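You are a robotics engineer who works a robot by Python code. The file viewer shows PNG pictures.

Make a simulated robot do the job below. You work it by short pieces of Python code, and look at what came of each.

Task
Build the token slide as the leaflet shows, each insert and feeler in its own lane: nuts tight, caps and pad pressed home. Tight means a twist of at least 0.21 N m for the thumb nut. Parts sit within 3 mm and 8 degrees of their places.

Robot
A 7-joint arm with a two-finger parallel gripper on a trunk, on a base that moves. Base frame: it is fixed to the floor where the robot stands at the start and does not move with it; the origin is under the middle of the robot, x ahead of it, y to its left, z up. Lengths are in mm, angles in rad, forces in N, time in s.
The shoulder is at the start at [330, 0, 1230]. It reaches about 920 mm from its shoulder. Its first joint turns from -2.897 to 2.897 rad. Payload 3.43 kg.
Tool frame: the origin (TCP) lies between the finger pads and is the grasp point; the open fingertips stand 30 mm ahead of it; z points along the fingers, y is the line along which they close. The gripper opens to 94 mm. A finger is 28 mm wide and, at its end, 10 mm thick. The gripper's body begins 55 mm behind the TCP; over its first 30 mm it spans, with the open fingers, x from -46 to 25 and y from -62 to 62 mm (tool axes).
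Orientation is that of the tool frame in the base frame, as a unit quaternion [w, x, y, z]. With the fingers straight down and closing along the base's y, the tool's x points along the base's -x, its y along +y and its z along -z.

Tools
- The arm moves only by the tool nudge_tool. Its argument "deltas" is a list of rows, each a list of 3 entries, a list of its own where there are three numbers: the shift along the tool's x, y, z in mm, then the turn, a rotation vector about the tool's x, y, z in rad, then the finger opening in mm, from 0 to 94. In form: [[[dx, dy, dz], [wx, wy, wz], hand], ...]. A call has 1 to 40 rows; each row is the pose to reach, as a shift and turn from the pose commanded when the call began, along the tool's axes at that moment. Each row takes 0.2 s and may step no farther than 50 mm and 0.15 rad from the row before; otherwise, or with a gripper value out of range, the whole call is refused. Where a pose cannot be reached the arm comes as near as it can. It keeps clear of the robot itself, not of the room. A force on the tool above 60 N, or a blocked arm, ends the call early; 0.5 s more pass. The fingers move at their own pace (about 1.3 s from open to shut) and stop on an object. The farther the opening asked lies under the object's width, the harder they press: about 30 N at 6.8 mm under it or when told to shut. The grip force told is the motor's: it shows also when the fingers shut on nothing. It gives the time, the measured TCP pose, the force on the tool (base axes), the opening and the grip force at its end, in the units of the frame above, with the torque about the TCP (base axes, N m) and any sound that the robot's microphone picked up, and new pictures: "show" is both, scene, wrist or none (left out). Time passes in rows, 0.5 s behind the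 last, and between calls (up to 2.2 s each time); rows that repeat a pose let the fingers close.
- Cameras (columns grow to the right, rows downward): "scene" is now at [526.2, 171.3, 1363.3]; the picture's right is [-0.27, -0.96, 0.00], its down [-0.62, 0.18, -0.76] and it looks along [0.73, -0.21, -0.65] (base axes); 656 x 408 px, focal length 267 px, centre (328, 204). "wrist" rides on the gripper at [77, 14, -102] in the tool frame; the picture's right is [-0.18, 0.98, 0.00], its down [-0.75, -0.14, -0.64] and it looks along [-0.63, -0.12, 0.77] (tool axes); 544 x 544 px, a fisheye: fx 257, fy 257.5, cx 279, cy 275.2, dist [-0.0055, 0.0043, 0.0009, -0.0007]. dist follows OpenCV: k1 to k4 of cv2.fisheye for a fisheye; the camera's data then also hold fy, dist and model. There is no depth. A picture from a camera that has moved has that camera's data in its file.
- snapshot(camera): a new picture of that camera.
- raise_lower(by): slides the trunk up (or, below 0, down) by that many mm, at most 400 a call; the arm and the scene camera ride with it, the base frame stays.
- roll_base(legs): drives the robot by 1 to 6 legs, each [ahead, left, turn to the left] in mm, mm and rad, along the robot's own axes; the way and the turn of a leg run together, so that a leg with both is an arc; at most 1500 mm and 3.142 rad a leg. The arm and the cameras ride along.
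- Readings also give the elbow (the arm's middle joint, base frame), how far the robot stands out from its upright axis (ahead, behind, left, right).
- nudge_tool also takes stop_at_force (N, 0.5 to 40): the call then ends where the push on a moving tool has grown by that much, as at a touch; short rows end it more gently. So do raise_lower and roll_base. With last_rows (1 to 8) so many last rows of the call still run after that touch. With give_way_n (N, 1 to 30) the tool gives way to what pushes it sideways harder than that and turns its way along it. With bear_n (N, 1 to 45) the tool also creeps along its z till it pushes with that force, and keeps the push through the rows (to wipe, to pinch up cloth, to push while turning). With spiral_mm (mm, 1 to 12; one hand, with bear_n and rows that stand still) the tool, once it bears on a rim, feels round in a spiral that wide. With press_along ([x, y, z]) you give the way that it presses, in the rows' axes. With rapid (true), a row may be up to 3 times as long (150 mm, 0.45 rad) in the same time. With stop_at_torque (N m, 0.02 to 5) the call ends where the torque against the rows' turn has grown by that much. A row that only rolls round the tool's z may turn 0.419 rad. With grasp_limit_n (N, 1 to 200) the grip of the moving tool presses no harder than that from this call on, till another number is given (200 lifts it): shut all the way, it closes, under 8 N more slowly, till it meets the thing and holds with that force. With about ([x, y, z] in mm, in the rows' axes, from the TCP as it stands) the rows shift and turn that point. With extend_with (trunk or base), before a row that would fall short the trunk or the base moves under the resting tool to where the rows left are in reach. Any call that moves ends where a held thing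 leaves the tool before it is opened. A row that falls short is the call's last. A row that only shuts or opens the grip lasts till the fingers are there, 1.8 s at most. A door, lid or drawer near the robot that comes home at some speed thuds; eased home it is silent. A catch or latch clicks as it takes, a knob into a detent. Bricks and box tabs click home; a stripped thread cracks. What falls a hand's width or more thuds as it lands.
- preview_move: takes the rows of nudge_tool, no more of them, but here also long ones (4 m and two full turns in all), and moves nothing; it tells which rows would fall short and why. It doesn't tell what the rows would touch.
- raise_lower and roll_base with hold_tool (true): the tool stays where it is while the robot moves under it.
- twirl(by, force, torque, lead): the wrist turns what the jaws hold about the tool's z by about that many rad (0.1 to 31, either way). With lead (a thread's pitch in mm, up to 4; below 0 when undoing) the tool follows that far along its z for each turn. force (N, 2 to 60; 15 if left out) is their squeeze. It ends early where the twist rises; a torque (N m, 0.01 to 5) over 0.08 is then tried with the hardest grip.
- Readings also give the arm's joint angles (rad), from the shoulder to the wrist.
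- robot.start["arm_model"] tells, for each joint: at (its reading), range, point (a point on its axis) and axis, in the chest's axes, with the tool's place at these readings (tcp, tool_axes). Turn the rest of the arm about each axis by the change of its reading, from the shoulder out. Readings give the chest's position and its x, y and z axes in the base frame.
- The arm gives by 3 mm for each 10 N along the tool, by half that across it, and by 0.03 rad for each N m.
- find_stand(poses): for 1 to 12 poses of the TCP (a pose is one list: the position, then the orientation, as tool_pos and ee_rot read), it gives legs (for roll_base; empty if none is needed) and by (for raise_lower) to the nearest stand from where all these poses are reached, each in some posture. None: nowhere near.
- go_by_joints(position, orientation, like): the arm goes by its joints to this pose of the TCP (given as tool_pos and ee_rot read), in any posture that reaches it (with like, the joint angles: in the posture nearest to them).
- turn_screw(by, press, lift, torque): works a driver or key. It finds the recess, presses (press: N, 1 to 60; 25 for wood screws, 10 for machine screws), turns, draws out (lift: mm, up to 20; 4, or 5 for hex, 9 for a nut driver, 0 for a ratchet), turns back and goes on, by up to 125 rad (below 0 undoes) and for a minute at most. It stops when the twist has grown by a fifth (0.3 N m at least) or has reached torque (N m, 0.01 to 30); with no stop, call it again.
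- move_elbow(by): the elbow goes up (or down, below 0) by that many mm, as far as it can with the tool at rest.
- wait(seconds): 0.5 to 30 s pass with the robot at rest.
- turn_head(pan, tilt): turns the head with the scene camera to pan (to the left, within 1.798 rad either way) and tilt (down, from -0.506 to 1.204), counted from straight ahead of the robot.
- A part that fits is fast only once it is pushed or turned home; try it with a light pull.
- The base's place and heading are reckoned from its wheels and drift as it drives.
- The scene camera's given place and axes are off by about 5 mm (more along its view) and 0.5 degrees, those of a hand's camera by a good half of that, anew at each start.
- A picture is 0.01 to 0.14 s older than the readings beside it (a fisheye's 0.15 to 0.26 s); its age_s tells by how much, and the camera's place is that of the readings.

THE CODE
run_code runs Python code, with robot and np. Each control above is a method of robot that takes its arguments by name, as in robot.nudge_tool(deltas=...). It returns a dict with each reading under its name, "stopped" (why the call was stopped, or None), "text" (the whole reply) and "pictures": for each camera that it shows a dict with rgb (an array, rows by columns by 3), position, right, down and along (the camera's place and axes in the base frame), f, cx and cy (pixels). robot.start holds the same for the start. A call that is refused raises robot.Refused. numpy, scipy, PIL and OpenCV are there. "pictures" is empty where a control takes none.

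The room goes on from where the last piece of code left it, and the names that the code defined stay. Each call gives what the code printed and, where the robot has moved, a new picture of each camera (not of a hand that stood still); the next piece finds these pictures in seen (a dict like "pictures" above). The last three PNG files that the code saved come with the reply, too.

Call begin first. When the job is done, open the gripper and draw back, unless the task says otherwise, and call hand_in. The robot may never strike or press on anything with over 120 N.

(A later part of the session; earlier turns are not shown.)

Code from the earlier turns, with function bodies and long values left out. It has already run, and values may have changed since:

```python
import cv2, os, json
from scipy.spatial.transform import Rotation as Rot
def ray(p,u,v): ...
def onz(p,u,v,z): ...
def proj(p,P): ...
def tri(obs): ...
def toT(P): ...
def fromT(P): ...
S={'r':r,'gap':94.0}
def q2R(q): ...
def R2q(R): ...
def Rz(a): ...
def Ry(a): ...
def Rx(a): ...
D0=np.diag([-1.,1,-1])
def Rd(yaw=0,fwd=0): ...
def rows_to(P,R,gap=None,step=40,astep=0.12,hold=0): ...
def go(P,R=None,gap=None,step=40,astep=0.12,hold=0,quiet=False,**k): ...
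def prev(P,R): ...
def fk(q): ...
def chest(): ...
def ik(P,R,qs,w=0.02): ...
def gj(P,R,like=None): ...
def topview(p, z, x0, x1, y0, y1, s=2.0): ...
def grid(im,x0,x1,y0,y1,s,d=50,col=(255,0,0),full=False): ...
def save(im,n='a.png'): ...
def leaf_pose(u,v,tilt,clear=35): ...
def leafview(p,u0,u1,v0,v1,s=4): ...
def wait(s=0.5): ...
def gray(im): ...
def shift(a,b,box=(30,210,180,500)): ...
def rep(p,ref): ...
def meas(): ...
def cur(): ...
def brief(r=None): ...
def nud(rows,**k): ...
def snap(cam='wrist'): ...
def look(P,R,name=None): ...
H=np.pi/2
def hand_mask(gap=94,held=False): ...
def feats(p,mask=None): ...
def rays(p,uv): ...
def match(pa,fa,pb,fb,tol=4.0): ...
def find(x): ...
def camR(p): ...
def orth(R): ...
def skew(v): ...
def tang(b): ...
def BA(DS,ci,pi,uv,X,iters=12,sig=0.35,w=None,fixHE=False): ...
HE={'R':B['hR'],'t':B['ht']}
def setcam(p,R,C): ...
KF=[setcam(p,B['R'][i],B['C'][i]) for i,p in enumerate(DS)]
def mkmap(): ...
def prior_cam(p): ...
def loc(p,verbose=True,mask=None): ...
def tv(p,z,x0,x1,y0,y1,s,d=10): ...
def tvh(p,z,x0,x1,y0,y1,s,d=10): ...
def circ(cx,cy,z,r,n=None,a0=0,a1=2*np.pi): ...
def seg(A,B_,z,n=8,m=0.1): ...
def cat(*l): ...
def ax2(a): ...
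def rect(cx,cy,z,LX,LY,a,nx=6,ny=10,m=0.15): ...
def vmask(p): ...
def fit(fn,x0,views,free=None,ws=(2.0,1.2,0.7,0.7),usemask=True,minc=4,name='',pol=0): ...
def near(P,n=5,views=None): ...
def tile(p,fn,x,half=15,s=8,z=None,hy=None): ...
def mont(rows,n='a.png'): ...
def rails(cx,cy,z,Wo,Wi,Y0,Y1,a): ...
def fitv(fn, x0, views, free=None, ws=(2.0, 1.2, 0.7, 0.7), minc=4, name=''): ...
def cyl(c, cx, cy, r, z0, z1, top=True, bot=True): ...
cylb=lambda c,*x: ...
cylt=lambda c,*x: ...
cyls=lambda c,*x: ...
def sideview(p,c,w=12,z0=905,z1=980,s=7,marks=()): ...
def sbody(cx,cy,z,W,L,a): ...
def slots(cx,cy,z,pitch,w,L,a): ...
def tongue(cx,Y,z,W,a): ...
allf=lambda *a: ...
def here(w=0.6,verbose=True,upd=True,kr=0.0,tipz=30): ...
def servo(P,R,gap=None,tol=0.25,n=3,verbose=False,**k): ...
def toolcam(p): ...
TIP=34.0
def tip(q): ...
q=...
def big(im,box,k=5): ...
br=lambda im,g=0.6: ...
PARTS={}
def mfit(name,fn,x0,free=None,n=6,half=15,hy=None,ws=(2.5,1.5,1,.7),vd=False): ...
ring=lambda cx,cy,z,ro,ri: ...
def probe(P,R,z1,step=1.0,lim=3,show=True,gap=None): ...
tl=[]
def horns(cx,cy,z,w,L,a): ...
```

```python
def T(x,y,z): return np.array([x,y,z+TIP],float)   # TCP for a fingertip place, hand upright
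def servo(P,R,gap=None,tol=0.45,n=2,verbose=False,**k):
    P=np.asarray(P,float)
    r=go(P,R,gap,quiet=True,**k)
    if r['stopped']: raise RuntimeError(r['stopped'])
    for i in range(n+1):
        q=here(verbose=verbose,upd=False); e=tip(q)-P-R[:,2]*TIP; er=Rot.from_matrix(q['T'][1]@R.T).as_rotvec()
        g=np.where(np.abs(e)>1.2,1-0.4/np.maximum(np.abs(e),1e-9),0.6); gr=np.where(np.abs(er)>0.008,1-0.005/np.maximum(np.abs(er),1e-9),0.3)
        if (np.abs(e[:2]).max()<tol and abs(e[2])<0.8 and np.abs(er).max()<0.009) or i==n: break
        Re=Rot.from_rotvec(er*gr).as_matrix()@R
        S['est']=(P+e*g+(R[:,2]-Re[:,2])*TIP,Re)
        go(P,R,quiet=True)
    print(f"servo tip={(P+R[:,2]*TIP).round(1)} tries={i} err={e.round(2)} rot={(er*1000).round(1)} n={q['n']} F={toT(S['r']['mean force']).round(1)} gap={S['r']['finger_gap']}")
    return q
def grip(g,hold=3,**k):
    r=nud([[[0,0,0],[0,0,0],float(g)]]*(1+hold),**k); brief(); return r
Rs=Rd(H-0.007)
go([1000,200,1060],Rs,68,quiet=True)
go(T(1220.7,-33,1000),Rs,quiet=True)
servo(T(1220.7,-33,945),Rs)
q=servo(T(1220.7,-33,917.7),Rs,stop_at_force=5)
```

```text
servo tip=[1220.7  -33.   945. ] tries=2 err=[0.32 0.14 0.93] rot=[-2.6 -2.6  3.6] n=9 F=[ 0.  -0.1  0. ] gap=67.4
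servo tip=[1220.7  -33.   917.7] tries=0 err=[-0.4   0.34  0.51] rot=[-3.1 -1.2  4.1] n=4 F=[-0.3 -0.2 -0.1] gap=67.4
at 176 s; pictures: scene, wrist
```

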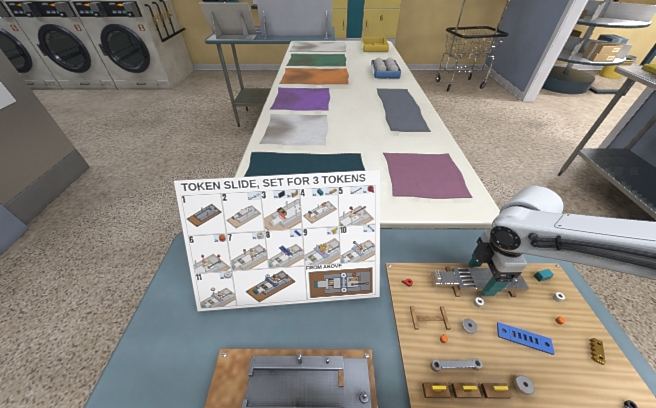

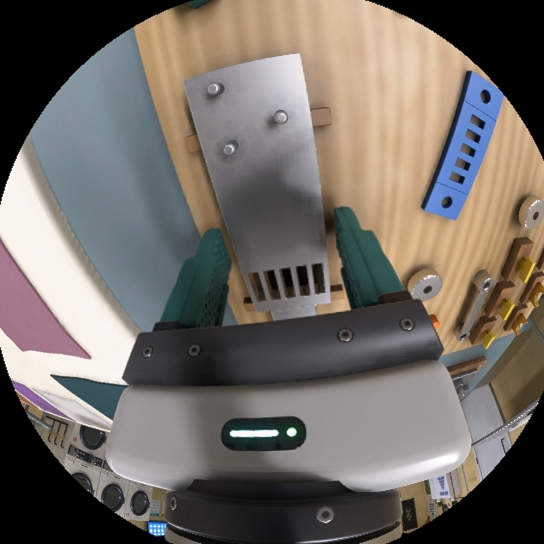

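```python
grip(58,1); grip(45,4); qg=here(upd=False)
go(T(1220.7,-33,945),Rs,step=8); wait(0.6); print(toT(S['r']['mean force'])); qh=here(0,upd=False)
def handview(q):
    # the picture in a frame fixed to the hand: origin at the fingertips' middle, z up, axes as the table's at yaw 0
    p=dict(q); R=D0@HE['R']; p['right'],p['down'],p['along']=R.T.copy(); p['position']=D0@HE['t']+[0,0,TIP]; p.pop('mask',None); return p
def hv(q,yaw):
    p=handview(q); R=Rz(yaw)
    for k in('right','down','along','position'): p[k]=R@p[k]
    return p
def slide_model(cx,cy,z,a):
    ex,ey=ax2(a); c=np.array([cx,cy]); K=lambda i,j: c+ex*i+ey*j; W=56;L=159.3
    return cat(seg(K(W/2,-L/2),K(W/2,15),z,16,.04),seg(K(-W/2,-L/2),K(-W/2,15),z,16,.04),seg(K(-W/2,-L/2),K(W/2,-L/2),z,12),slots(*K(0,55.14),z,10.5,6.92,26.93,a))
for qq in(qg,qh): hs=fit(slide_model,[0,-21,7,0],[hv(qq,H)],usemask=False,name='slide in hand')
mont([[tile(hv(qh,H),slide_model,hs,36,6,hy=95)]])
```

```text
t=177.4 est=[1220.7  -33.   951.7] rd=[1221.3  -32.4  952.4] yaw=1.567 F=[-0.2  0.6 -0.9] T=[-0.03  0.03 -0.02] gap=58.5 g=0.0 | mean force: [-0.12, 0.23, 0.01]
t=179.1 est=[1220.7  -33.   951.7] rd=[1220.9  -32.2  952.5] yaw=1.569 F=[ 0.3  0.7 -0.4] T=[-0.04  0.05 -0.03] gap=55.8 g=30.4 | mean force: [0.04, 0.28, -0.18]
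loc n=4/5 T=[1220.48  -32.94  952.02] -est=[-0.22  0.06  0.32] -rd=[-0.5 -0.7 -0.5] rot-est=[-3.5  3.2  3.1] sd=[0.38 0.27 0.45]
t=180.8 est=[1220.7  -33.   979. ] rd=[1221.1  -31.7  980.7] yaw=1.567 F=[ 1.  -0.5 -2.7] T=[ 0.03 -0.    0.02] gap=55.8 g=30.5
[ 0.28   0.029 -3.19 ]
loc n=3/5 T=[1221.02  -32.18  979.79] -est=[0.32 0.82 0.79] -rd=[-0.1 -0.5 -0.7] rot-est=[-4.   3.6  4.2] sd=[0.39 0.27 0.52]
slide in hand [ -0.101 -20.646   6.681  -0.004] n 118 med 0.11
slide in hand [ -0.053 -20.701   6.736  -0.005] n 118 med 0.11
at 181 s; pictures: scene, wrist, a.png
```

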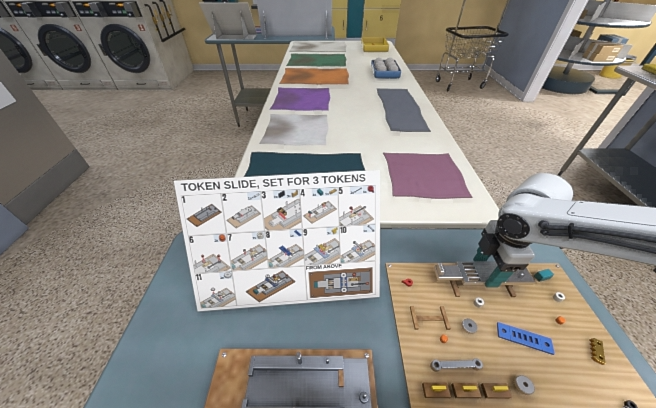

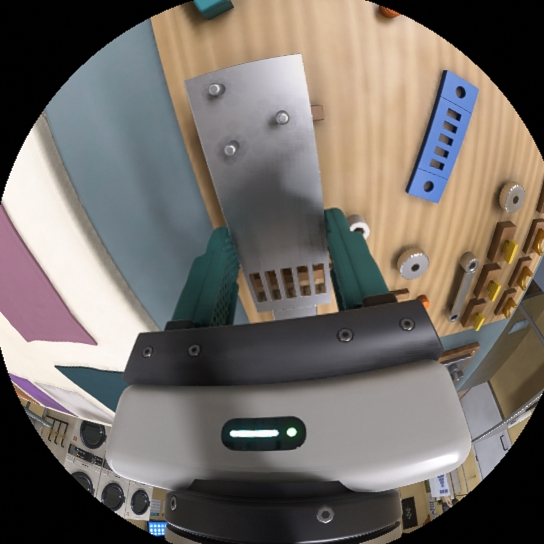

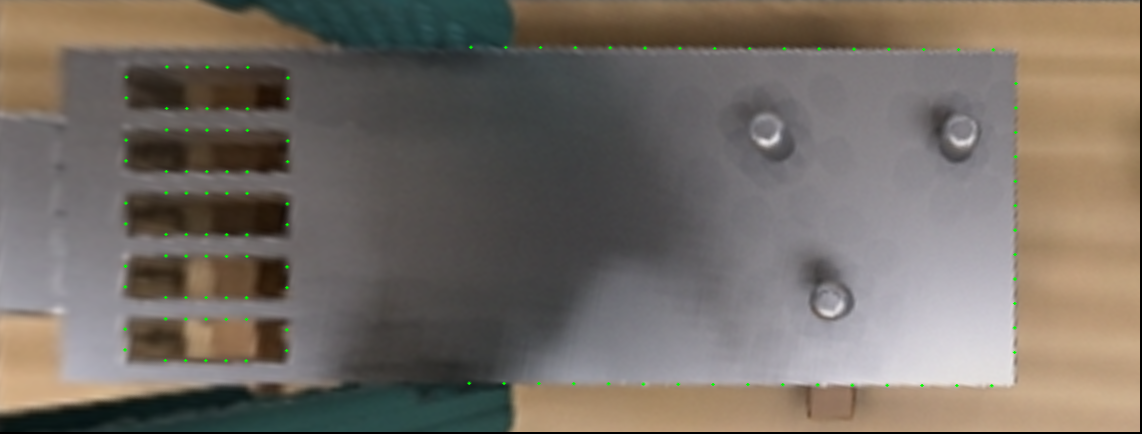

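```python
Rs=Rd(H-0.0005)
go(T(1220.7,-33,1010),Rs,step=20,quiet=True)
go(T(998,50,1010),Rs,step=25,quiet=True)
servo(T(998.08,418.1,1000),Rs,step=25,n=1)
q=servo(T(998.08,418.1,938),Rs,stop_at_force=5,n=3,tol=0.35)
hs=fit(slide_model,hs,[hv(q,H)],usemask=False,name='slide in hand')
w=fit(slide_model,[998,397.4,944.7,-0.005],[q],usemask=False,name='slide in room')
```

```text
servo tip=[ 998.1  418.1 1000. ] tries=1 err=[-0.13  0.43 -0.09] rot=[-1.6  2.3 -1.9] n=201 F=[ 0.3  0.  -2.9] gap=55.8
servo tip=[998.1 418.1 938. ] tries=0 err=[ 0.31  0.04 -0.68] rot=[-2.   2.1 -1.9] n=112 F=[-0.3 -0.3 -2.7] gap=55.8
slide in hand [ -0.096 -20.791   6.7    -0.004] n 117 med 0.1
slide in room [998.25  397.325 944.004  -0.006] n 117 med 0.1
at 194 s; pictures: scene, wrist
```

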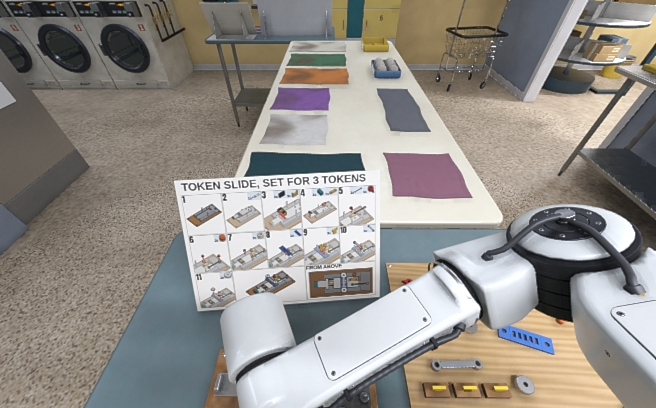

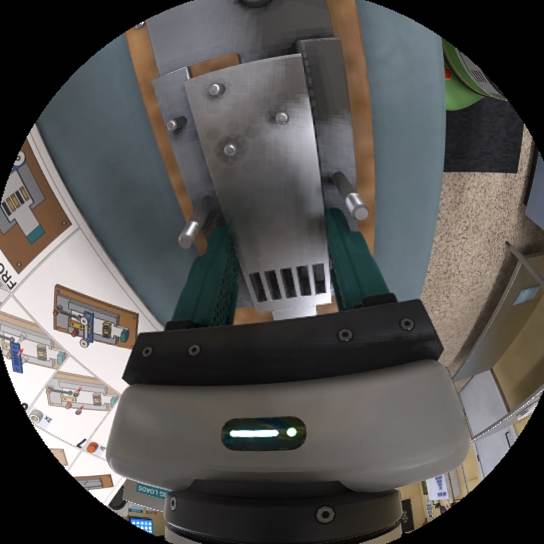

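```python
def probe(P,R,z1,step=1.0,lim=3,show=True,gap=None,f0=None,lat=12):
    # P and z1 are fingertip coordinates
    P=np.array(P,float)
    if f0 is None: wait(0.6); f0=toT(S['r']['mean force'])
    z=P[2]
    while z>z1+1e-6:
        z=max(z1,z-step); go(T(P[0],P[1],z),R,gap,quiet=True,hold=4); F=toT(S['r']['mean force'])-f0
        if show: print(f"  z={z:.1f} rd={(meas()[0]-[0,0,TIP]).round(1)} F={F.round(1)} T={toT(S['r']['ft_torque']).round(2)}",*[l for l in S['r']['text'].split('\n') if 'sound' in l or 'heard' in l])
        if F[2]>lim or np.hypot(*F[:2])>lat: break
    return z,F
probe([998.0,418.1,936.5],Rs,928.5,step=1.3,lim=2)
q=here(0,upd=False)
hs2=fit(slide_model,hs,[hv(q,H)],usemask=False,name='slide in hand')
```

```text
z=935.2 rd=[997.8 418.2 935.9] F=[-0.1 -0.2  0.8] T=[-0.01 -0.03  0.02]
  z=933.9 rd=[999.2 418.8 933.7] F=[-0.1 -0.6  0.2] T=[ 0.04 -0.01 -0.01]
  z=932.6 rd=[1000.1  417.8  932.7] F=[-0.3 -0.2  0.5] T=[0.01 0.01 0.  ]
  z=931.3 rd=[999.1 418.5 931.6] F=[-0.3 -0.2  0.4] T=[ 0.06  0.02 -0.03]
  z=930.0 rd=[999.9 419.1 930.3] F=[-0.4 -0.5  0.3] T=[0.02 0.01 0.01]
  z=928.7 rd=[997.4 419.3 927.8] F=[-0.3 -0.6  0.2] T=[ 0.04  0.02 -0.01]
  z=928.5 rd=[997.4 419.2 927.8] F=[-0.  -0.8  0.1] T=[0.02 0.02 0.01]
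loc n=104/116 T=[998.37 418.97 962.27] -est=[ 0.37  0.87 -0.23] -rd=[ 0.9 -0.2  0.5] rot-est=[-2.2  1.8 -2.5] sd=[0.18 0.2  0.26]
slide in hand [ -0.033 -20.835   6.872  -0.003] n 118 med 0.12
at 202 s; pictures: scene, wrist
```

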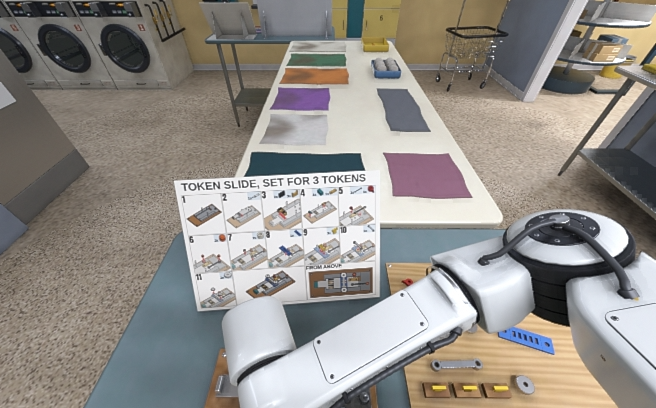

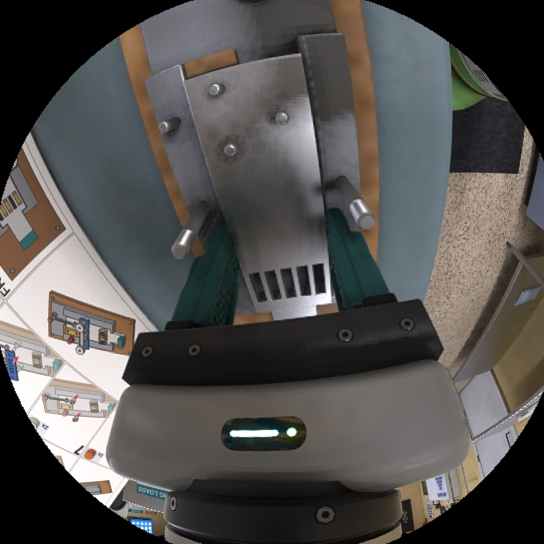

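```python
grip(60,3)
go(T(998,418.1,990),Rs,step=15,quiet=True); q1=here()
go(T(998,470,990),Rs,quiet=True); q2=here()
go(T(998,380,990),Rs,quiet=True); q3=here()
def slide_full(cx,cy,z,a):
    ex,ey=ax2(a); c=np.array([cx,cy]); K=lambda i,j: c+ex*i+ey*j; W=56;L=159.3
    return cat(seg(K(-W/2,-L/2),K(0,-L/2),z,8),slots(*K(0,55.14),z,10.5,6.92,26.93,a),tongue(*K(0,134.5),z-0.5,33.8,a))
SL=fit(slide_full,[998,397.5,928,-0.005],[q1,q2,q3],name='slide placed')
mont([[tile(q2,slide_full,SL,45,5.5,hy=125)]])
```

```text
t=203.7 est=[998.  418.1 962.5] rd=[996.9 419.2 961.7] yaw=1.570 F=[ 0.3 -0.   0.4] T=[-0.01 -0.02  0.  ] gap=59.4 g=0.1 | mean force: [0.06, -0.19, -0.74]
loc n=183/196 T=[ 997.66  418.55 1023.46] -est=[-0.34  0.45 -0.54] -rd=[-0.6 -0.2 -0. ] rot-est=[-0.5 -2.4  1.7] sd=[0.1  0.19 0.24]
loc n=151/158 T=[ 998.33  470.35 1023.33] -est=[ 0.33  0.35 -0.67] -rd=[0.2 0.8 0.3] rot-est=[-0.4 -1.6  2.2] sd=[0.12 0.21 0.25]
loc n=219/232 T=[ 998.32  379.86 1024.69] -est=[ 0.32 -0.14  0.69] -rd=[ 0.1  0.3 -0.6] rot-est=[ 0.1 -1.6  1.6] sd=[0.09 0.15 0.22]
slide placed [997.849 397.68  928.194  -0.005] n 98 med 0.11
at 209 s; pictures: scene, wrist, a.png
```

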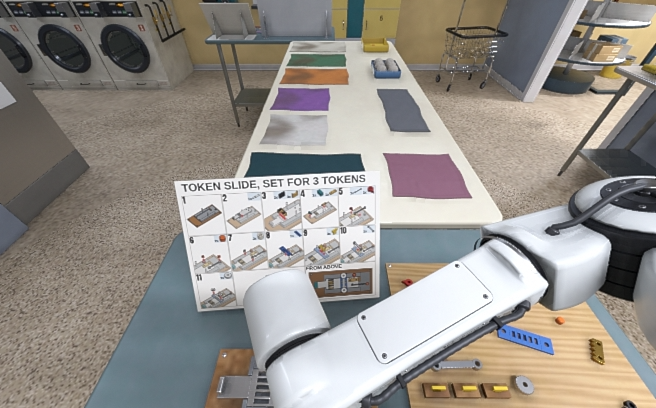

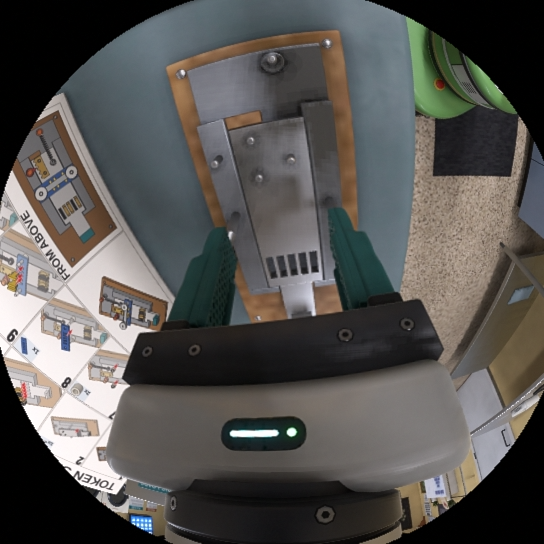

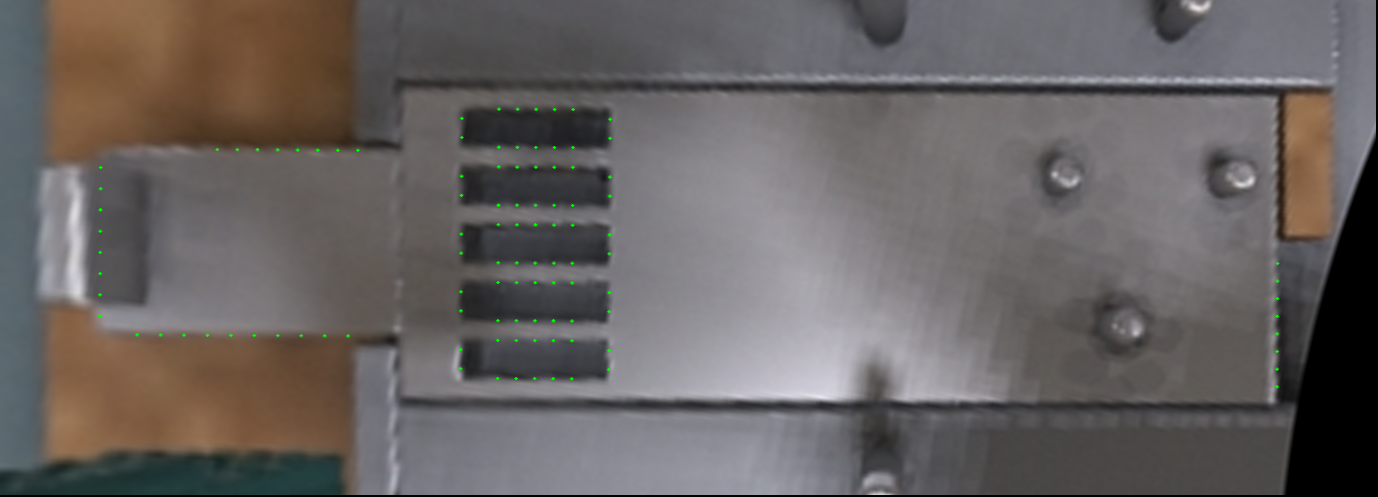

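```python
print(S['r']['trunk travel left (down, up)'],chest()[0])
go(T(1000,250,1000),Rd(0),36)
for P in (T(941,138,922),T(941,138,965),T(941,83,965),T(941,28,965),T(941,138,990)): print(P); prev(P,Rd(0))
```

```text
[-577.0, 33.0] [ 683.833  139.519 1379.9  ]
t=212.1 est=[1000.  250. 1034.] rd=[1000.4  248.9 1034.9] yaw=0.003 F=[0.6 0.1 0.1] T=[ 0.03 -0.03  0.  ] gap=35.4 g=0.1
[941. 138. 956.]
every row is in reach
[941. 138. 999.]
every row is in reach
[941.  83. 999.]
every row is in reach
[941.  28. 999.]
every row is in reach
[ 941.  138. 1024.]
would fall short: row 4 (row 4: joint 4, 6 at its end (1 is at the shoulder); short by 22.0 mm and 0.0 rad; another posture of the arm reaches the last pose; with extend_with the robot looks for a place from which the rows are in reach)
at 212 s; pictures: scene, wrist
```

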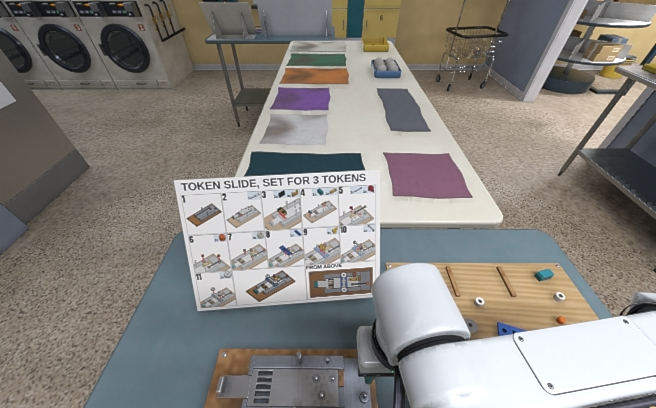

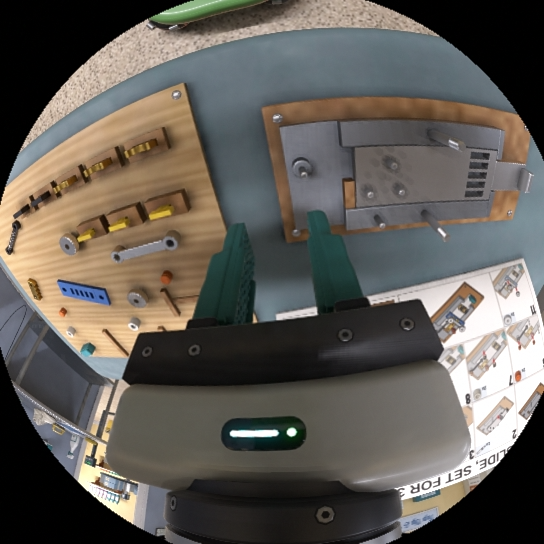

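```python
R0_=Rd(-0.005)
go(T(990,200,965),R0_,quiet=True)
c=PARTS['crad0']
servo(T(c[0]+9,c[1],945),R0_,35,n=1)
q=servo(T(c[0]+9,c[1],922),R0_,stop_at_force=4,n=1)
def faceview(p,X,y0,y1,z0,z1,s=12,d=5,ax=0):
    # picture laid on the upright plane x=X (ax=0) or y=X (ax=1)
    Z,U=np.meshgrid(np.arange(z1,z0,-1/s),np.arange(y1,y0,-1/s),indexing='ij'); P=np.stack([np.full_like(Z,X),U,Z] if ax==0 else [U,np.full_like(Z,X),Z],-1)
    uv=proj(p,P).astype(np.float32); return grid(cv2.remap(p['rgb'],uv[...,0],uv[...,1],cv2.INTER_CUBIC),z0,z1,y0,y1,s,d)
save(faceview(q,c[0]-3,c[1]-30,c[1]+30,895,945))
```

```text
servo tip=[940.9 137.8 945. ] tries=1 err=[-0.54 -0.67 -0.45] rot=[-2.5 -0.  -1. ] n=2 F=[-0.1  0.2 -0.1] gap=35.4
loc: few matches 3
servo tip=[940.9 137.8 922. ] tries=1 err=[ 1.25 -0.35  0.14] rot=[-3.1 -0.8 -3. ] n=2 F=[ 0.  0. -0.] gap=35.4
at 220 s; pictures: scene, wrist, a.png
```

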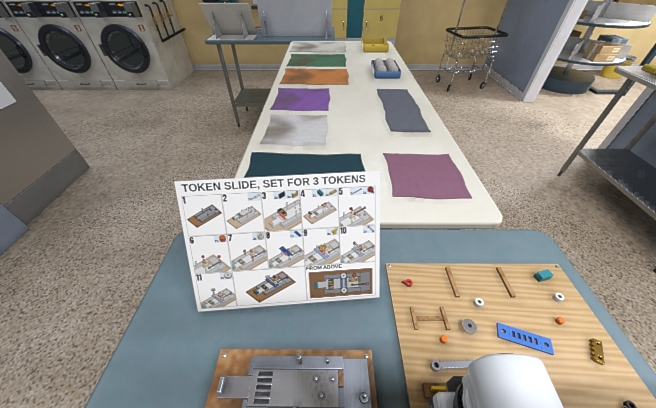

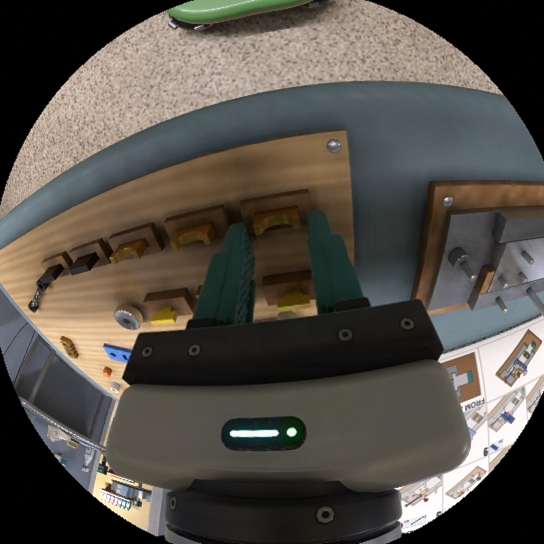

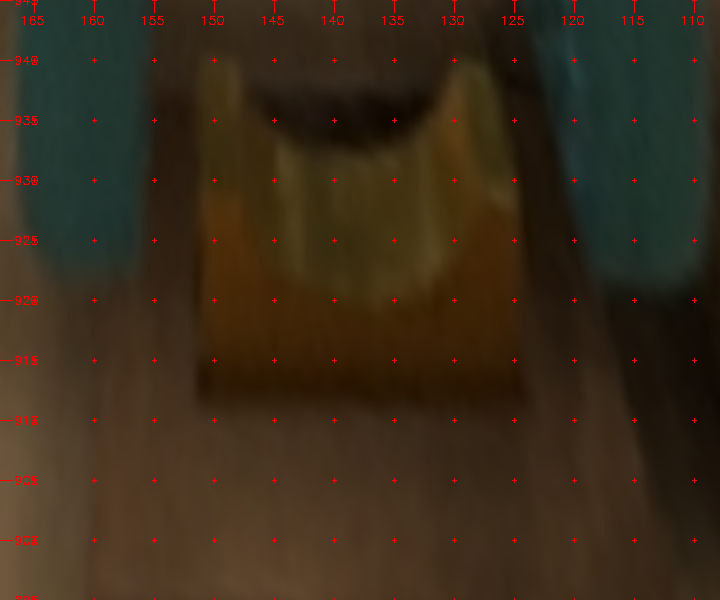

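```python
grip(29,1); grip(16,4)
r=go(T(c[0]+9,c[1],958),R0_,step=6,stop_at_force=8); 
go(T(1000,200,975),R0_,quiet=True); go(T(1000,220,1000),R0_,quiet=True)
q=here()
h=hv(q,0)
mont([[br(faceview(h,-12,-25,25,-25,25,12),.7),br(tv(h,7,-30,15,-25,25,12,5),.7)]])
```

```text
t=220.7 est=[940.9 137.8 956. ] rd=[943.2 137.9 954.8] yaw=-0.001 F=[-0.2 -0.8  0. ] T=[ 0.02  0.01 -0.04] gap=29.0 g=0.2 | mean force: [0.03, -0.22, 0.1]
t=222.3 est=[940.9 137.8 956. ] rd=[943.8 137.2 957.2] yaw=-0.001 F=[-0.   0.1  0.6] T=[-0.03 -0.03 -0.01] gap=25.1 g=27.1 | mean force: [0.14, -0.09, -0.1]
t=224.1 est=[940.9 137.8 992. ] rd=[942.1 138.6 992.1] yaw=-0.001 F=[-0.4 -0.8  0.1] T=[-0.02 -0.02  0.03] gap=25.1 g=27.4
loc n=29/35 T=[ 999.99  219.54 1034.37] -est=[-0.01 -0.46  0.37] -rd=[0.4 0.2 0.4] rot-est=[ 2.1 -4.3  3.7] sd=[0.15 0.15 0.25]
at 226 s; pictures: scene, wrist, a.png
```

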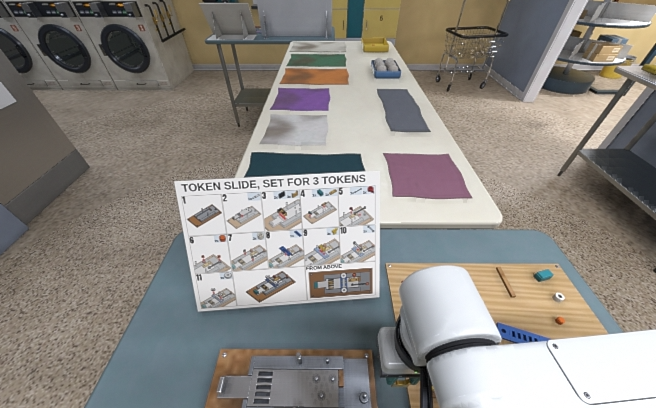

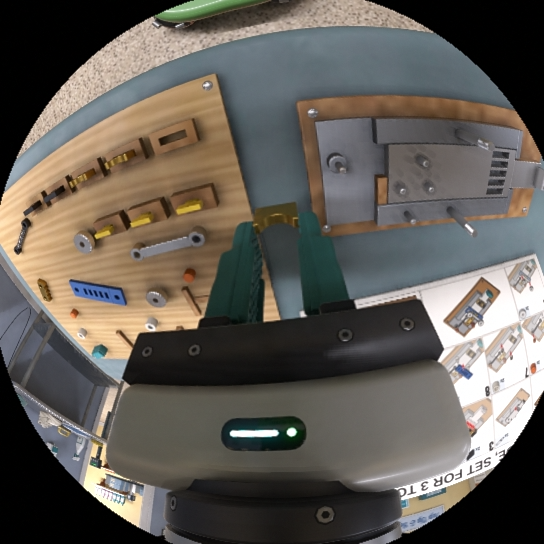

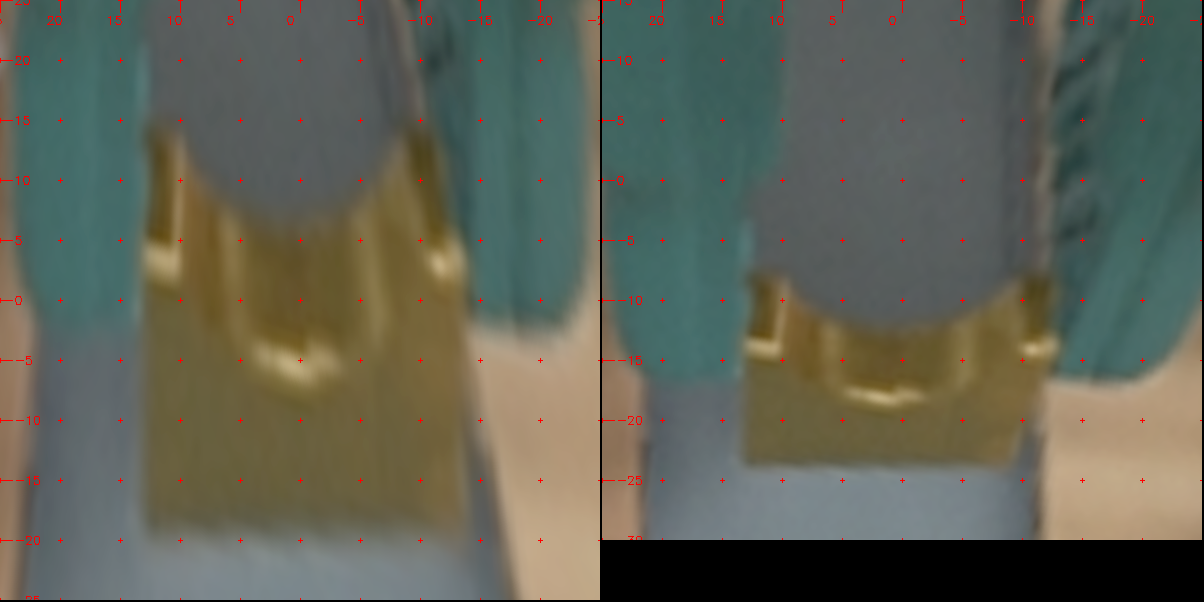

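```python
def vseg(x,y,z0,z1,N,n=6): return np.array([[x,y,z] for z in np.linspace(z0,z1,n)]),np.tile(np.array(N,float),(n,1))
def ins_model(cx,cy,zt,Hh,a):
    ex,ey=ax2(a); c=np.array([cx,cy]); K=lambda i,j: c+ex*i+ey*j
    l=[seg(K(-3,-13),K(-3,13),zt-Hh,12)]
    for sy in(-1,1):
        l+=[vseg(*K(-3,13*sy),zt-Hh+2,zt-11,[0,1,0]),seg(K(3,sy*10.3),K(3,sy*12.5),zt,3,.25)]
    return cat(*l)
hi=fit(ins_model,[-11,0,6.5,22,0],[h],free=[0,1,3,4],usemask=False,name='insert in hand')
def lane(i): # i=1 far .. 5 near
    ex,ey=ax2(SL[3]); return SL[:2]+ey*55.14+ex*10.5*(3-i)
print([lane(i) for i in range(1,6)])
L=lane(5); tx,ty=L[0]-hi[0],L[1]-hi[1]; zb=hi[2]-hi[3]
go(T(tx,ty,1000),R0_,quiet=True)
q=servo(T(tx,ty,928.2-zb+2.5),R0_,stop_at_force=4,n=3,tol=0.35)
h=hv(q,0); hi=fit(ins_model,hi,[h],free=[0,1,4],usemask=False,name='insert in hand')
mont([[br(tile(h,ins_model,hi,16,12,hy=22),.7),br(tv(q,928.2,L[0]-14,L[0]+18,L[1]-22,L[1]+22,12,5),.7)]])
```

```text
insert in hand [-10.546   0.034   6.5    22.807   0.004] n 33 med 0.09
[array([1019.149,  452.705]), array([1008.65 ,  452.762]), array([998.15, 452.82]), array([987.65 , 452.877]), array([977.15 , 452.934])]
servo tip=[987.7 452.9 947. ] tries=2 err=[-0.26  0.22 -0.3 ] rot=[ 1.5 -3.4  3.9] n=15 F=[ 0.1  0.2 -0.3] gap=25.1
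insert in hand [-10.51   -0.011   6.5    22.807   0.005] n 32 med 0.07
at 234 s; pictures: scene, wrist, a.png
```

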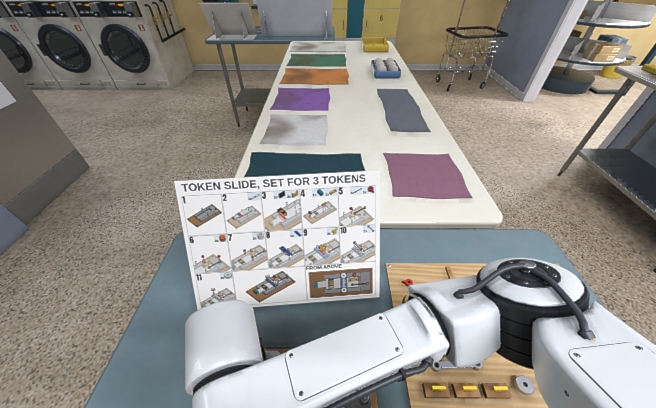

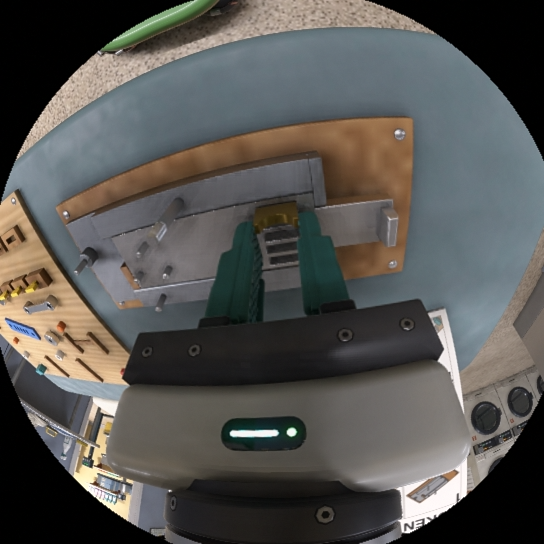

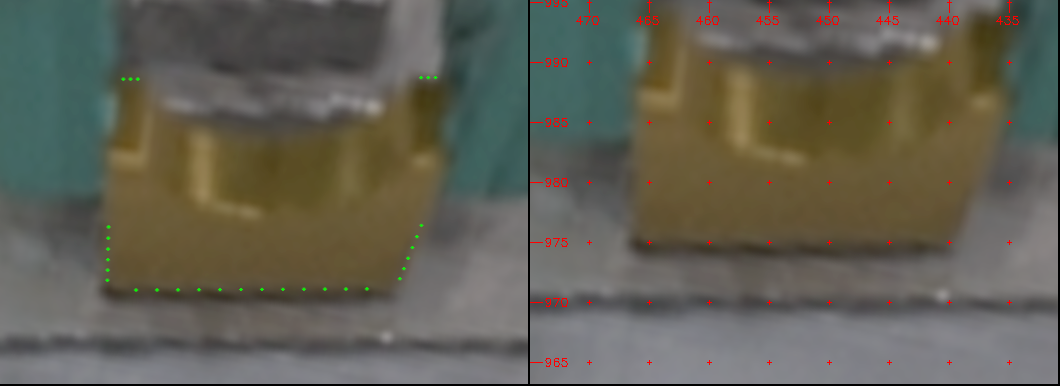

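```python
z,F=probe([tx+0.2,ty,946],R0_,930.5,step=1.5,lim=3)
```

```text
z=944.5 rd=[988.7 453.7 944.9] F=[ 0.1 -0.   0.1] T=[-0.02 -0.02  0.02]
  z=943.0 rd=[987.5 453.7 943.8] F=[-0.2  0.6  0. ] T=[ 0.02 -0.01  0.  ]
  z=941.5 rd=[989.1 453.2 940.9] F=[0.8 0.  0.2] T=[-0.03 -0.03 -0.03]
  z=940.0 rd=[988.1 452.8 939.2] F=[-0.2  0.1  0.3] T=[-0.02 -0.01 -0.02]
  z=938.5 rd=[988.4 452.5 937.6] F=[0.2 0.1 0.3] T=[ 0.03 -0.    0.  ]
  z=937.0 rd=[987.8 453.4 937.1] F=[-0.7  0.5  0.2] T=[ 0.02  0.06 -0.02]
  z=935.5 rd=[988.5 453.4 935.3] F=[-0.1  0.3  0. ] T=[-0.01 -0.01 -0.01]
  z=934.0 rd=[988.3 453.4 935. ] F=[ 0.4 -0.3  1.9] T=[-0.03 -0.03  0.01]
  z=932.5 rd=[988.5 453.5 934.9] F=[-0.8 -0.3  5.6] T=[-0.03  0.06  0.  ]
at 244 s; pictures: scene, wrist
```

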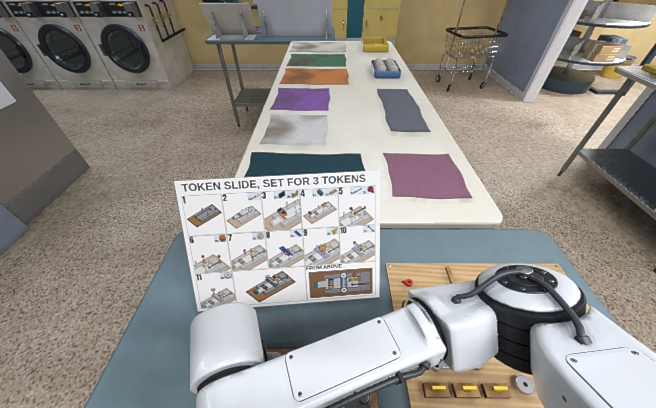

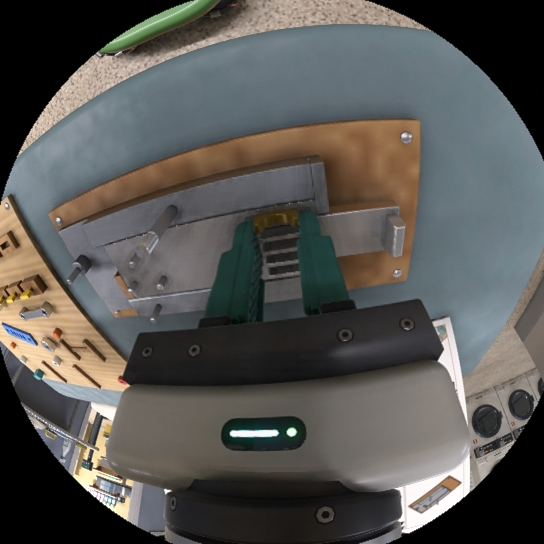

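```python
go(T(tx+0.2,ty,934.5),R0_,quiet=True); grip(34,3)
go(T(tx,ty,995),R0_,step=15,quiet=True); qa=here()
go(T(tx+45,ty,990),R0_,quiet=True); qb=here()
x=fit(horns,[*lane(5),941.5,5.8,26,0],[qa,qb],free=[0,1,2],name='lane 5 top')
ta=br(tv(qb,928.2,960,1035,425,480,8),.8)
def fetch_insert(name,off=8.0,ztip=922):
    c=PARTS[name]
    go(T(1000,max(c[1],0)*0+200,995),R0_,35,quiet=True); go(T(985,c[1],962),R0_,quiet=True)
    servo(T(c[0]+off,c[1],945),R0_,35,n=1)
    q=servo(T(c[0]+off,c[1],ztip),R0_,stop_at_force=4,n=1,tol=0.8)
    grip(29,1); r=grip(16,4); zs=[tip(q)[2],tip(here(0,False,False))[2]]
    assert 22<r['finger_gap']<27.5
    r=go(T(c[0]+off,c[1],958),R0_,step=6,stop_at_force=8,quiet=True); assert not r['stopped']
    go(T(1000,c[1],970),R0_,quiet=True); go(T(1000,220,1000),R0_,quiet=True)
    q=here(); return q,zs
q,zs=fetch_insert('blank0'); print(zs)
def blank_model(cx,cy,zt,Hh,a):
    ex,ey=ax2(a); c=np.array([cx,cy]); K=lambda i,j: c+ex*i+ey*j
    return cat(seg(K(-3,-13),K(-3,13),zt-Hh,12),seg(K(3,-12),K(3,11),zt,12),*[vseg(*K(-3,13*sy),zt-Hh+2,zt-11,[0,1,0]) for sy in(-1,1)])
h=hv(q,0); hi=fit(blank_model,[-9,0,928.8-zs[1],22.8,0],[h],free=[0,1,3,4],usemask=False,name='blank in hand')
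mont([[ta,br(tile(h,blank_model,hi,16,12,hy=22),.7)]])
```

```text
t=246.2 est=[987.9 452.9 968.5] rd=[988.5 451.3 968.7] yaw=-0.003 F=[0.1 0.7 0.3] T=[-0.02 -0.01  0.  ] gap=34.4 g=0.1 | mean force: [0.3, 0.29, 0.42]
loc n=21/25 T=[ 987.84  453.4  1028.79] -est=[ 0.15  0.5  -0.21] -rd=[-0.3 -0.3  1. ] rot-est=[1.7 5.6 1.8] sd=[0.15 0.18 0.25]
loc n=22/28 T=[1032.36  453.15 1023.99] -est=[-0.34  0.25 -0.01] -rd=[0.4 0.5 0.6] rot-est=[1.5 4.7 1.8] sd=[0.14 0.21 0.27]
lane 5 top [976.294 454.281 946.815   5.8    26.      0.   ] n 43 med 0.16
servo tip=[938.7 -27.1 945. ] tries=1 err=[ 0.39 -0.69 -0.27] rot=[-2.2  2.9  1.3] n=12 F=[-0.   0.2  0.2] gap=34.4
servo tip=[938.7 -27.1 922. ] tries=1 err=[ 0.21  0.5  -0.07] rot=[-2.7  4.2 -0.1] n=10 F=[0.2 0.  0. ] gap=34.4
t=260.4 est=[938.7 -27.1 956. ] rd=[940.8 -25.5 956.3] yaw=-0.003 F=[-0.6  0.4  0.7] T=[ 0.   -0.01  0.03] gap=29.2 g=0.0 | mean force: [0.25, 0.08, 0.15]
t=262.0 est=[938.7 -27.1 956. ] rd=[940.4 -26.2 955.9] yaw=-0.005 F=[0.9 0.3 0.6] T=[0.02 0.02 0.03] gap=25.0 g=27.5 | mean force: [-0.18, 0.2, 0.29]
loc n=29/34 T=[1000.07  218.96 1033.36] -est=[ 0.07 -1.04 -0.64] -rd=[-0.5 -0.2  0.4] rot-est=[ 0.2 -2.3  0.2] sd=[0.15 0.15 0.26]
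[np.float64(921.9263356690575), np.float64(921.8868543852598)]
blank in hand [-7.406 -0.068  6.913 23.238 -0.002] n 40 med 0.1
at 267 s; pictures: scene, wrist, a.png
```

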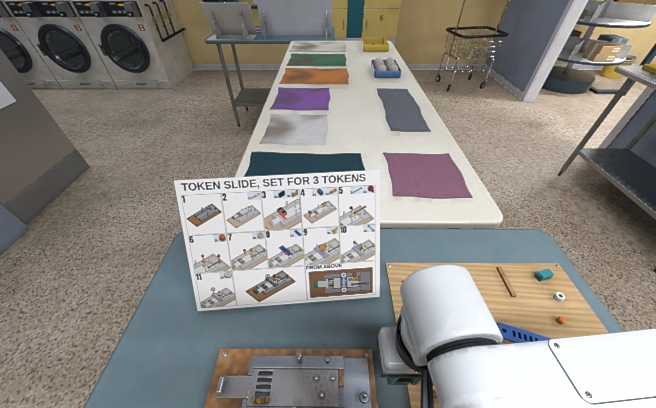

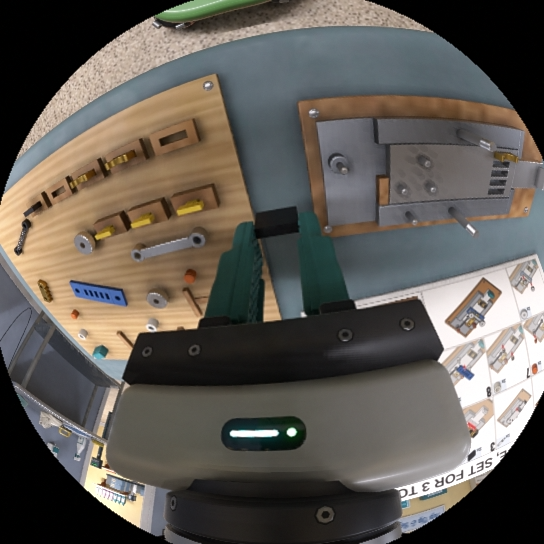

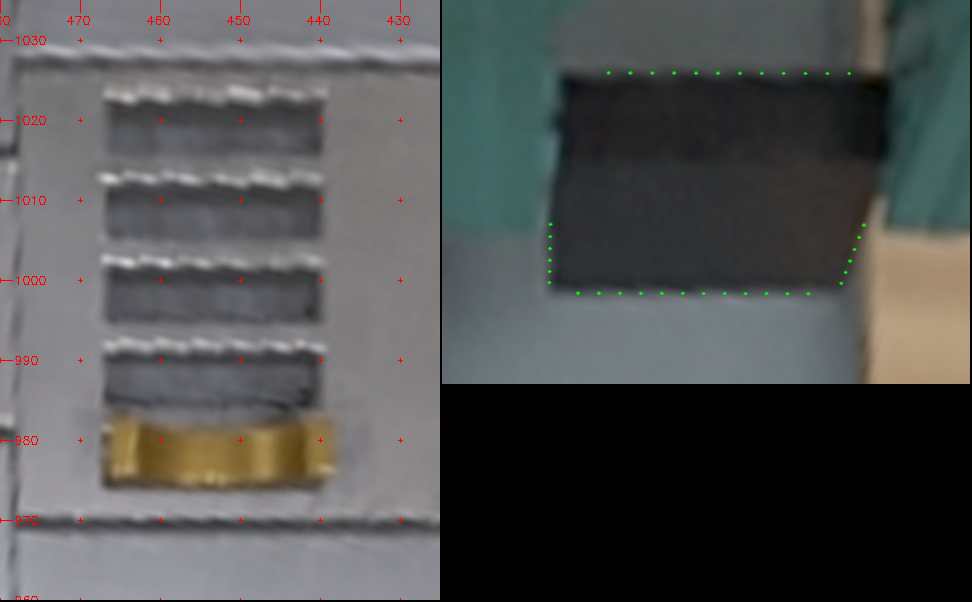

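```python
def put_insert(i,hi,model,dx=0.1):
    L=lane(i); tx,ty=L[0]-hi[0]+dx,L[1]-hi[1]; zb=hi[2]-hi[3]
    go(T(tx,220,1000),R0_,quiet=True); go(T(tx,ty,1000),R0_,quiet=True)
    q=servo(T(tx,ty,928.2-zb+3),R0_,stop_at_force=4,n=3,tol=0.4)
    z,F=probe([tx,ty,928.2-zb+2],R0_,931,step=1.5,lim=2.5)
    q2=here(0,upd=False)
    return tx,ty,z,F,q,q2
tx,ty,z,F,q,q2=put_insert(4,hi,blank_model)
L=lane(4); mont([[br(tv(p,928.2,L[0]-20,L[0]+20,L[1]-24,L[1]+24,11,5),.7) for p in(q,q2)]])
```

```text
servo tip=[995.2 452.9 947.5] tries=3 err=[-0.09  0.04  0.18] rot=[0.7 5.8 1.3] n=19 F=[ 0.  -0.2  0.1] gap=25.0
  z=945.0 rd=[995.7 453.6 945.4] F=[-0.5 -0.2 -0.1] T=[-0.02 -0.    0.  ]
  z=943.5 rd=[996.7 453.7 943.5] F=[ 0.1 -0.4 -0. ] T=[0.04 0.01 0.01]
  z=942.0 rd=[996.5 453.4 943.5] F=[ 1.6 -0.1  0.3] T=[-0.01 -0.06  0.04]
  z=940.5 rd=[995.4 452.6 940.3] F=[ 1.5 -0.   0. ] T=[-0.02 -0.05  0.02]
  z=939.0 rd=[994.9 452.9 939.1] F=[ 1.2 -0.2 -0. ] T=[ 0.   -0.07  0.02]
  z=937.5 rd=[995.1 451.9 939.6] F=[ 1.7 -0.2  0.2] T=[ 0.01 -0.05  0.04]
  z=936.0 rd=[996.  452.6 936.9] F=[ 1.6 -0.3  0. ] T=[-0.01 -0.06  0.02]
  z=934.5 rd=[996.1 452.9 936.1] F=[ 1.4 -0.3 -0.1] T=[-0.02 -0.06  0.02]
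  z=933.0 rd=[994.9 453.2 933.8] F=[1.5 0.  0.1] T=[-0.01 -0.05  0.  ]
  z=931.5 rd=[994.9 453.3 933.5] F=[ 1.3 -0.4  2.2] T=[-0.01 -0.06  0.03]
  z=931.0 rd=[994.9 453.3 933.5] F=[ 1.3 -0.9  5.1] T=[ 0.03 -0.01  0.05]
loc n=16/21 T=[995.21 453.52 967.32] -est=[0.06 0.58 2.32] -rd=[ 0.3  0.2 -0.2] rot-est=[1.9 4.7 2.2] sd=[0.1  0.18 0.23]
at 289 s; pictures: scene, wrist, a.png
```

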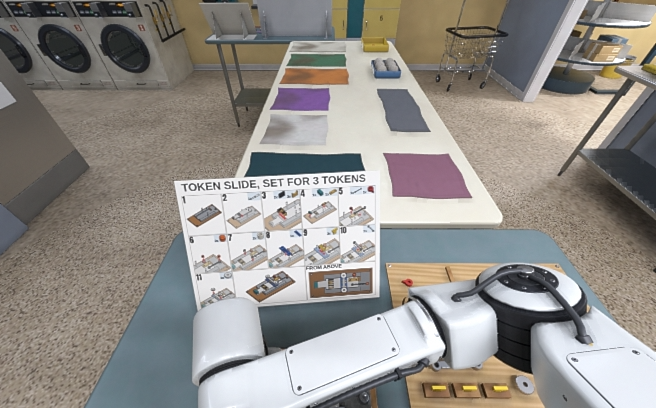

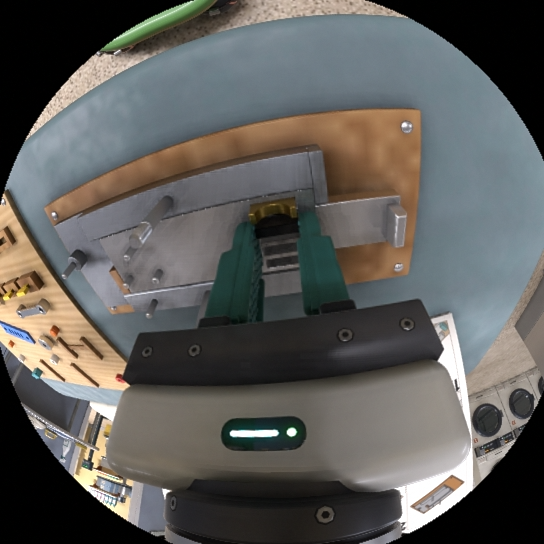

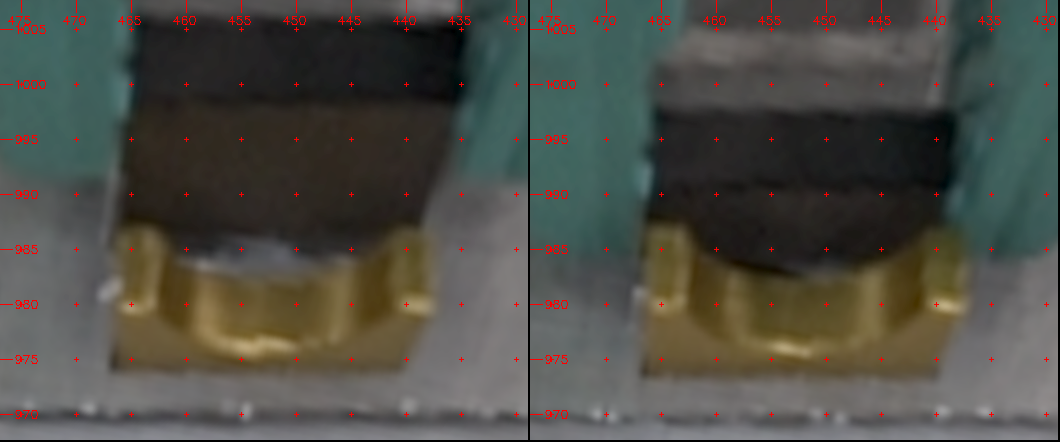

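```python
def release_insert(tx,ty,z):
    go(T(tx,ty,z+1.5),R0_,quiet=True); grip(34,3)
    go(T(tx,ty,1000),R0_,step=15,quiet=True)
release_insert(tx,ty,z)
q,zs=fetch_insert('crad1',off=8.5); print(zs)
h=hv(q,0); hi=fit(ins_model,[-9,0,928.8-zs[1],23.2,0],[h],free=[0,1,3,4],usemask=False,name='insert in hand')
mont([[br(tile(h,ins_model,hi,16,10,hy=22),.7)]])
```

```text
t=290.6 est=[995.2 452.9 966.5] rd=[995.1 453.  967.3] yaw=-0.003 F=[0.7 0.9 0.2] T=[ 0.   -0.01 -0.01] gap=34.4 g=0.1 | mean force: [0.22, -0.42, 0.64]
servo tip=[940.1  82.9 945. ] tries=1 err=[-0.94 -0.07  0.11] rot=[2.4 4.7 1. ] n=6 F=[-0.2  0.1  0. ] gap=34.4
servo tip=[940.1  82.9 922. ] tries=1 err=[ 0.08  0.14 -0.02] rot=[1.7 4.6 0.8] n=5 F=[ 0.2  0.2 -0. ] gap=34.4
t=303.0 est=[940.1  82.9 956. ] rd=[941.3  83.3 955.6] yaw=-0.007 F=[ 0.2 -0.1  1. ] T=[-0.04 -0.02 -0.02] gap=29.3 g=0.1 | mean force: [-0.3, -0.14, -0.09]
t=304.4 est=[940.1  82.9 956. ] rd=[941.2  83.5 955.5] yaw=-0.007 F=[ 0.6 -0.2  1.1] T=[0.   0.03 0.02] gap=25.3 g=27.1 | mean force: [-0.07, -0.2, 0.48]
loc n=28/31 T=[ 999.86  219.79 1033.49] -est=[-0.14 -0.21 -0.51] -rd=[-1.   0.5  0.9] rot-est=[ 1.5 -2.  -2.5] sd=[0.15 0.15 0.24]
[np.float64(921.9750532789509), np.float64(921.5070901361062)]
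insert in hand [-8.276  0.138  7.293 22.769 -0.002] n 34 med 0.08
at 309 s; pictures: scene, wrist, a.png
```

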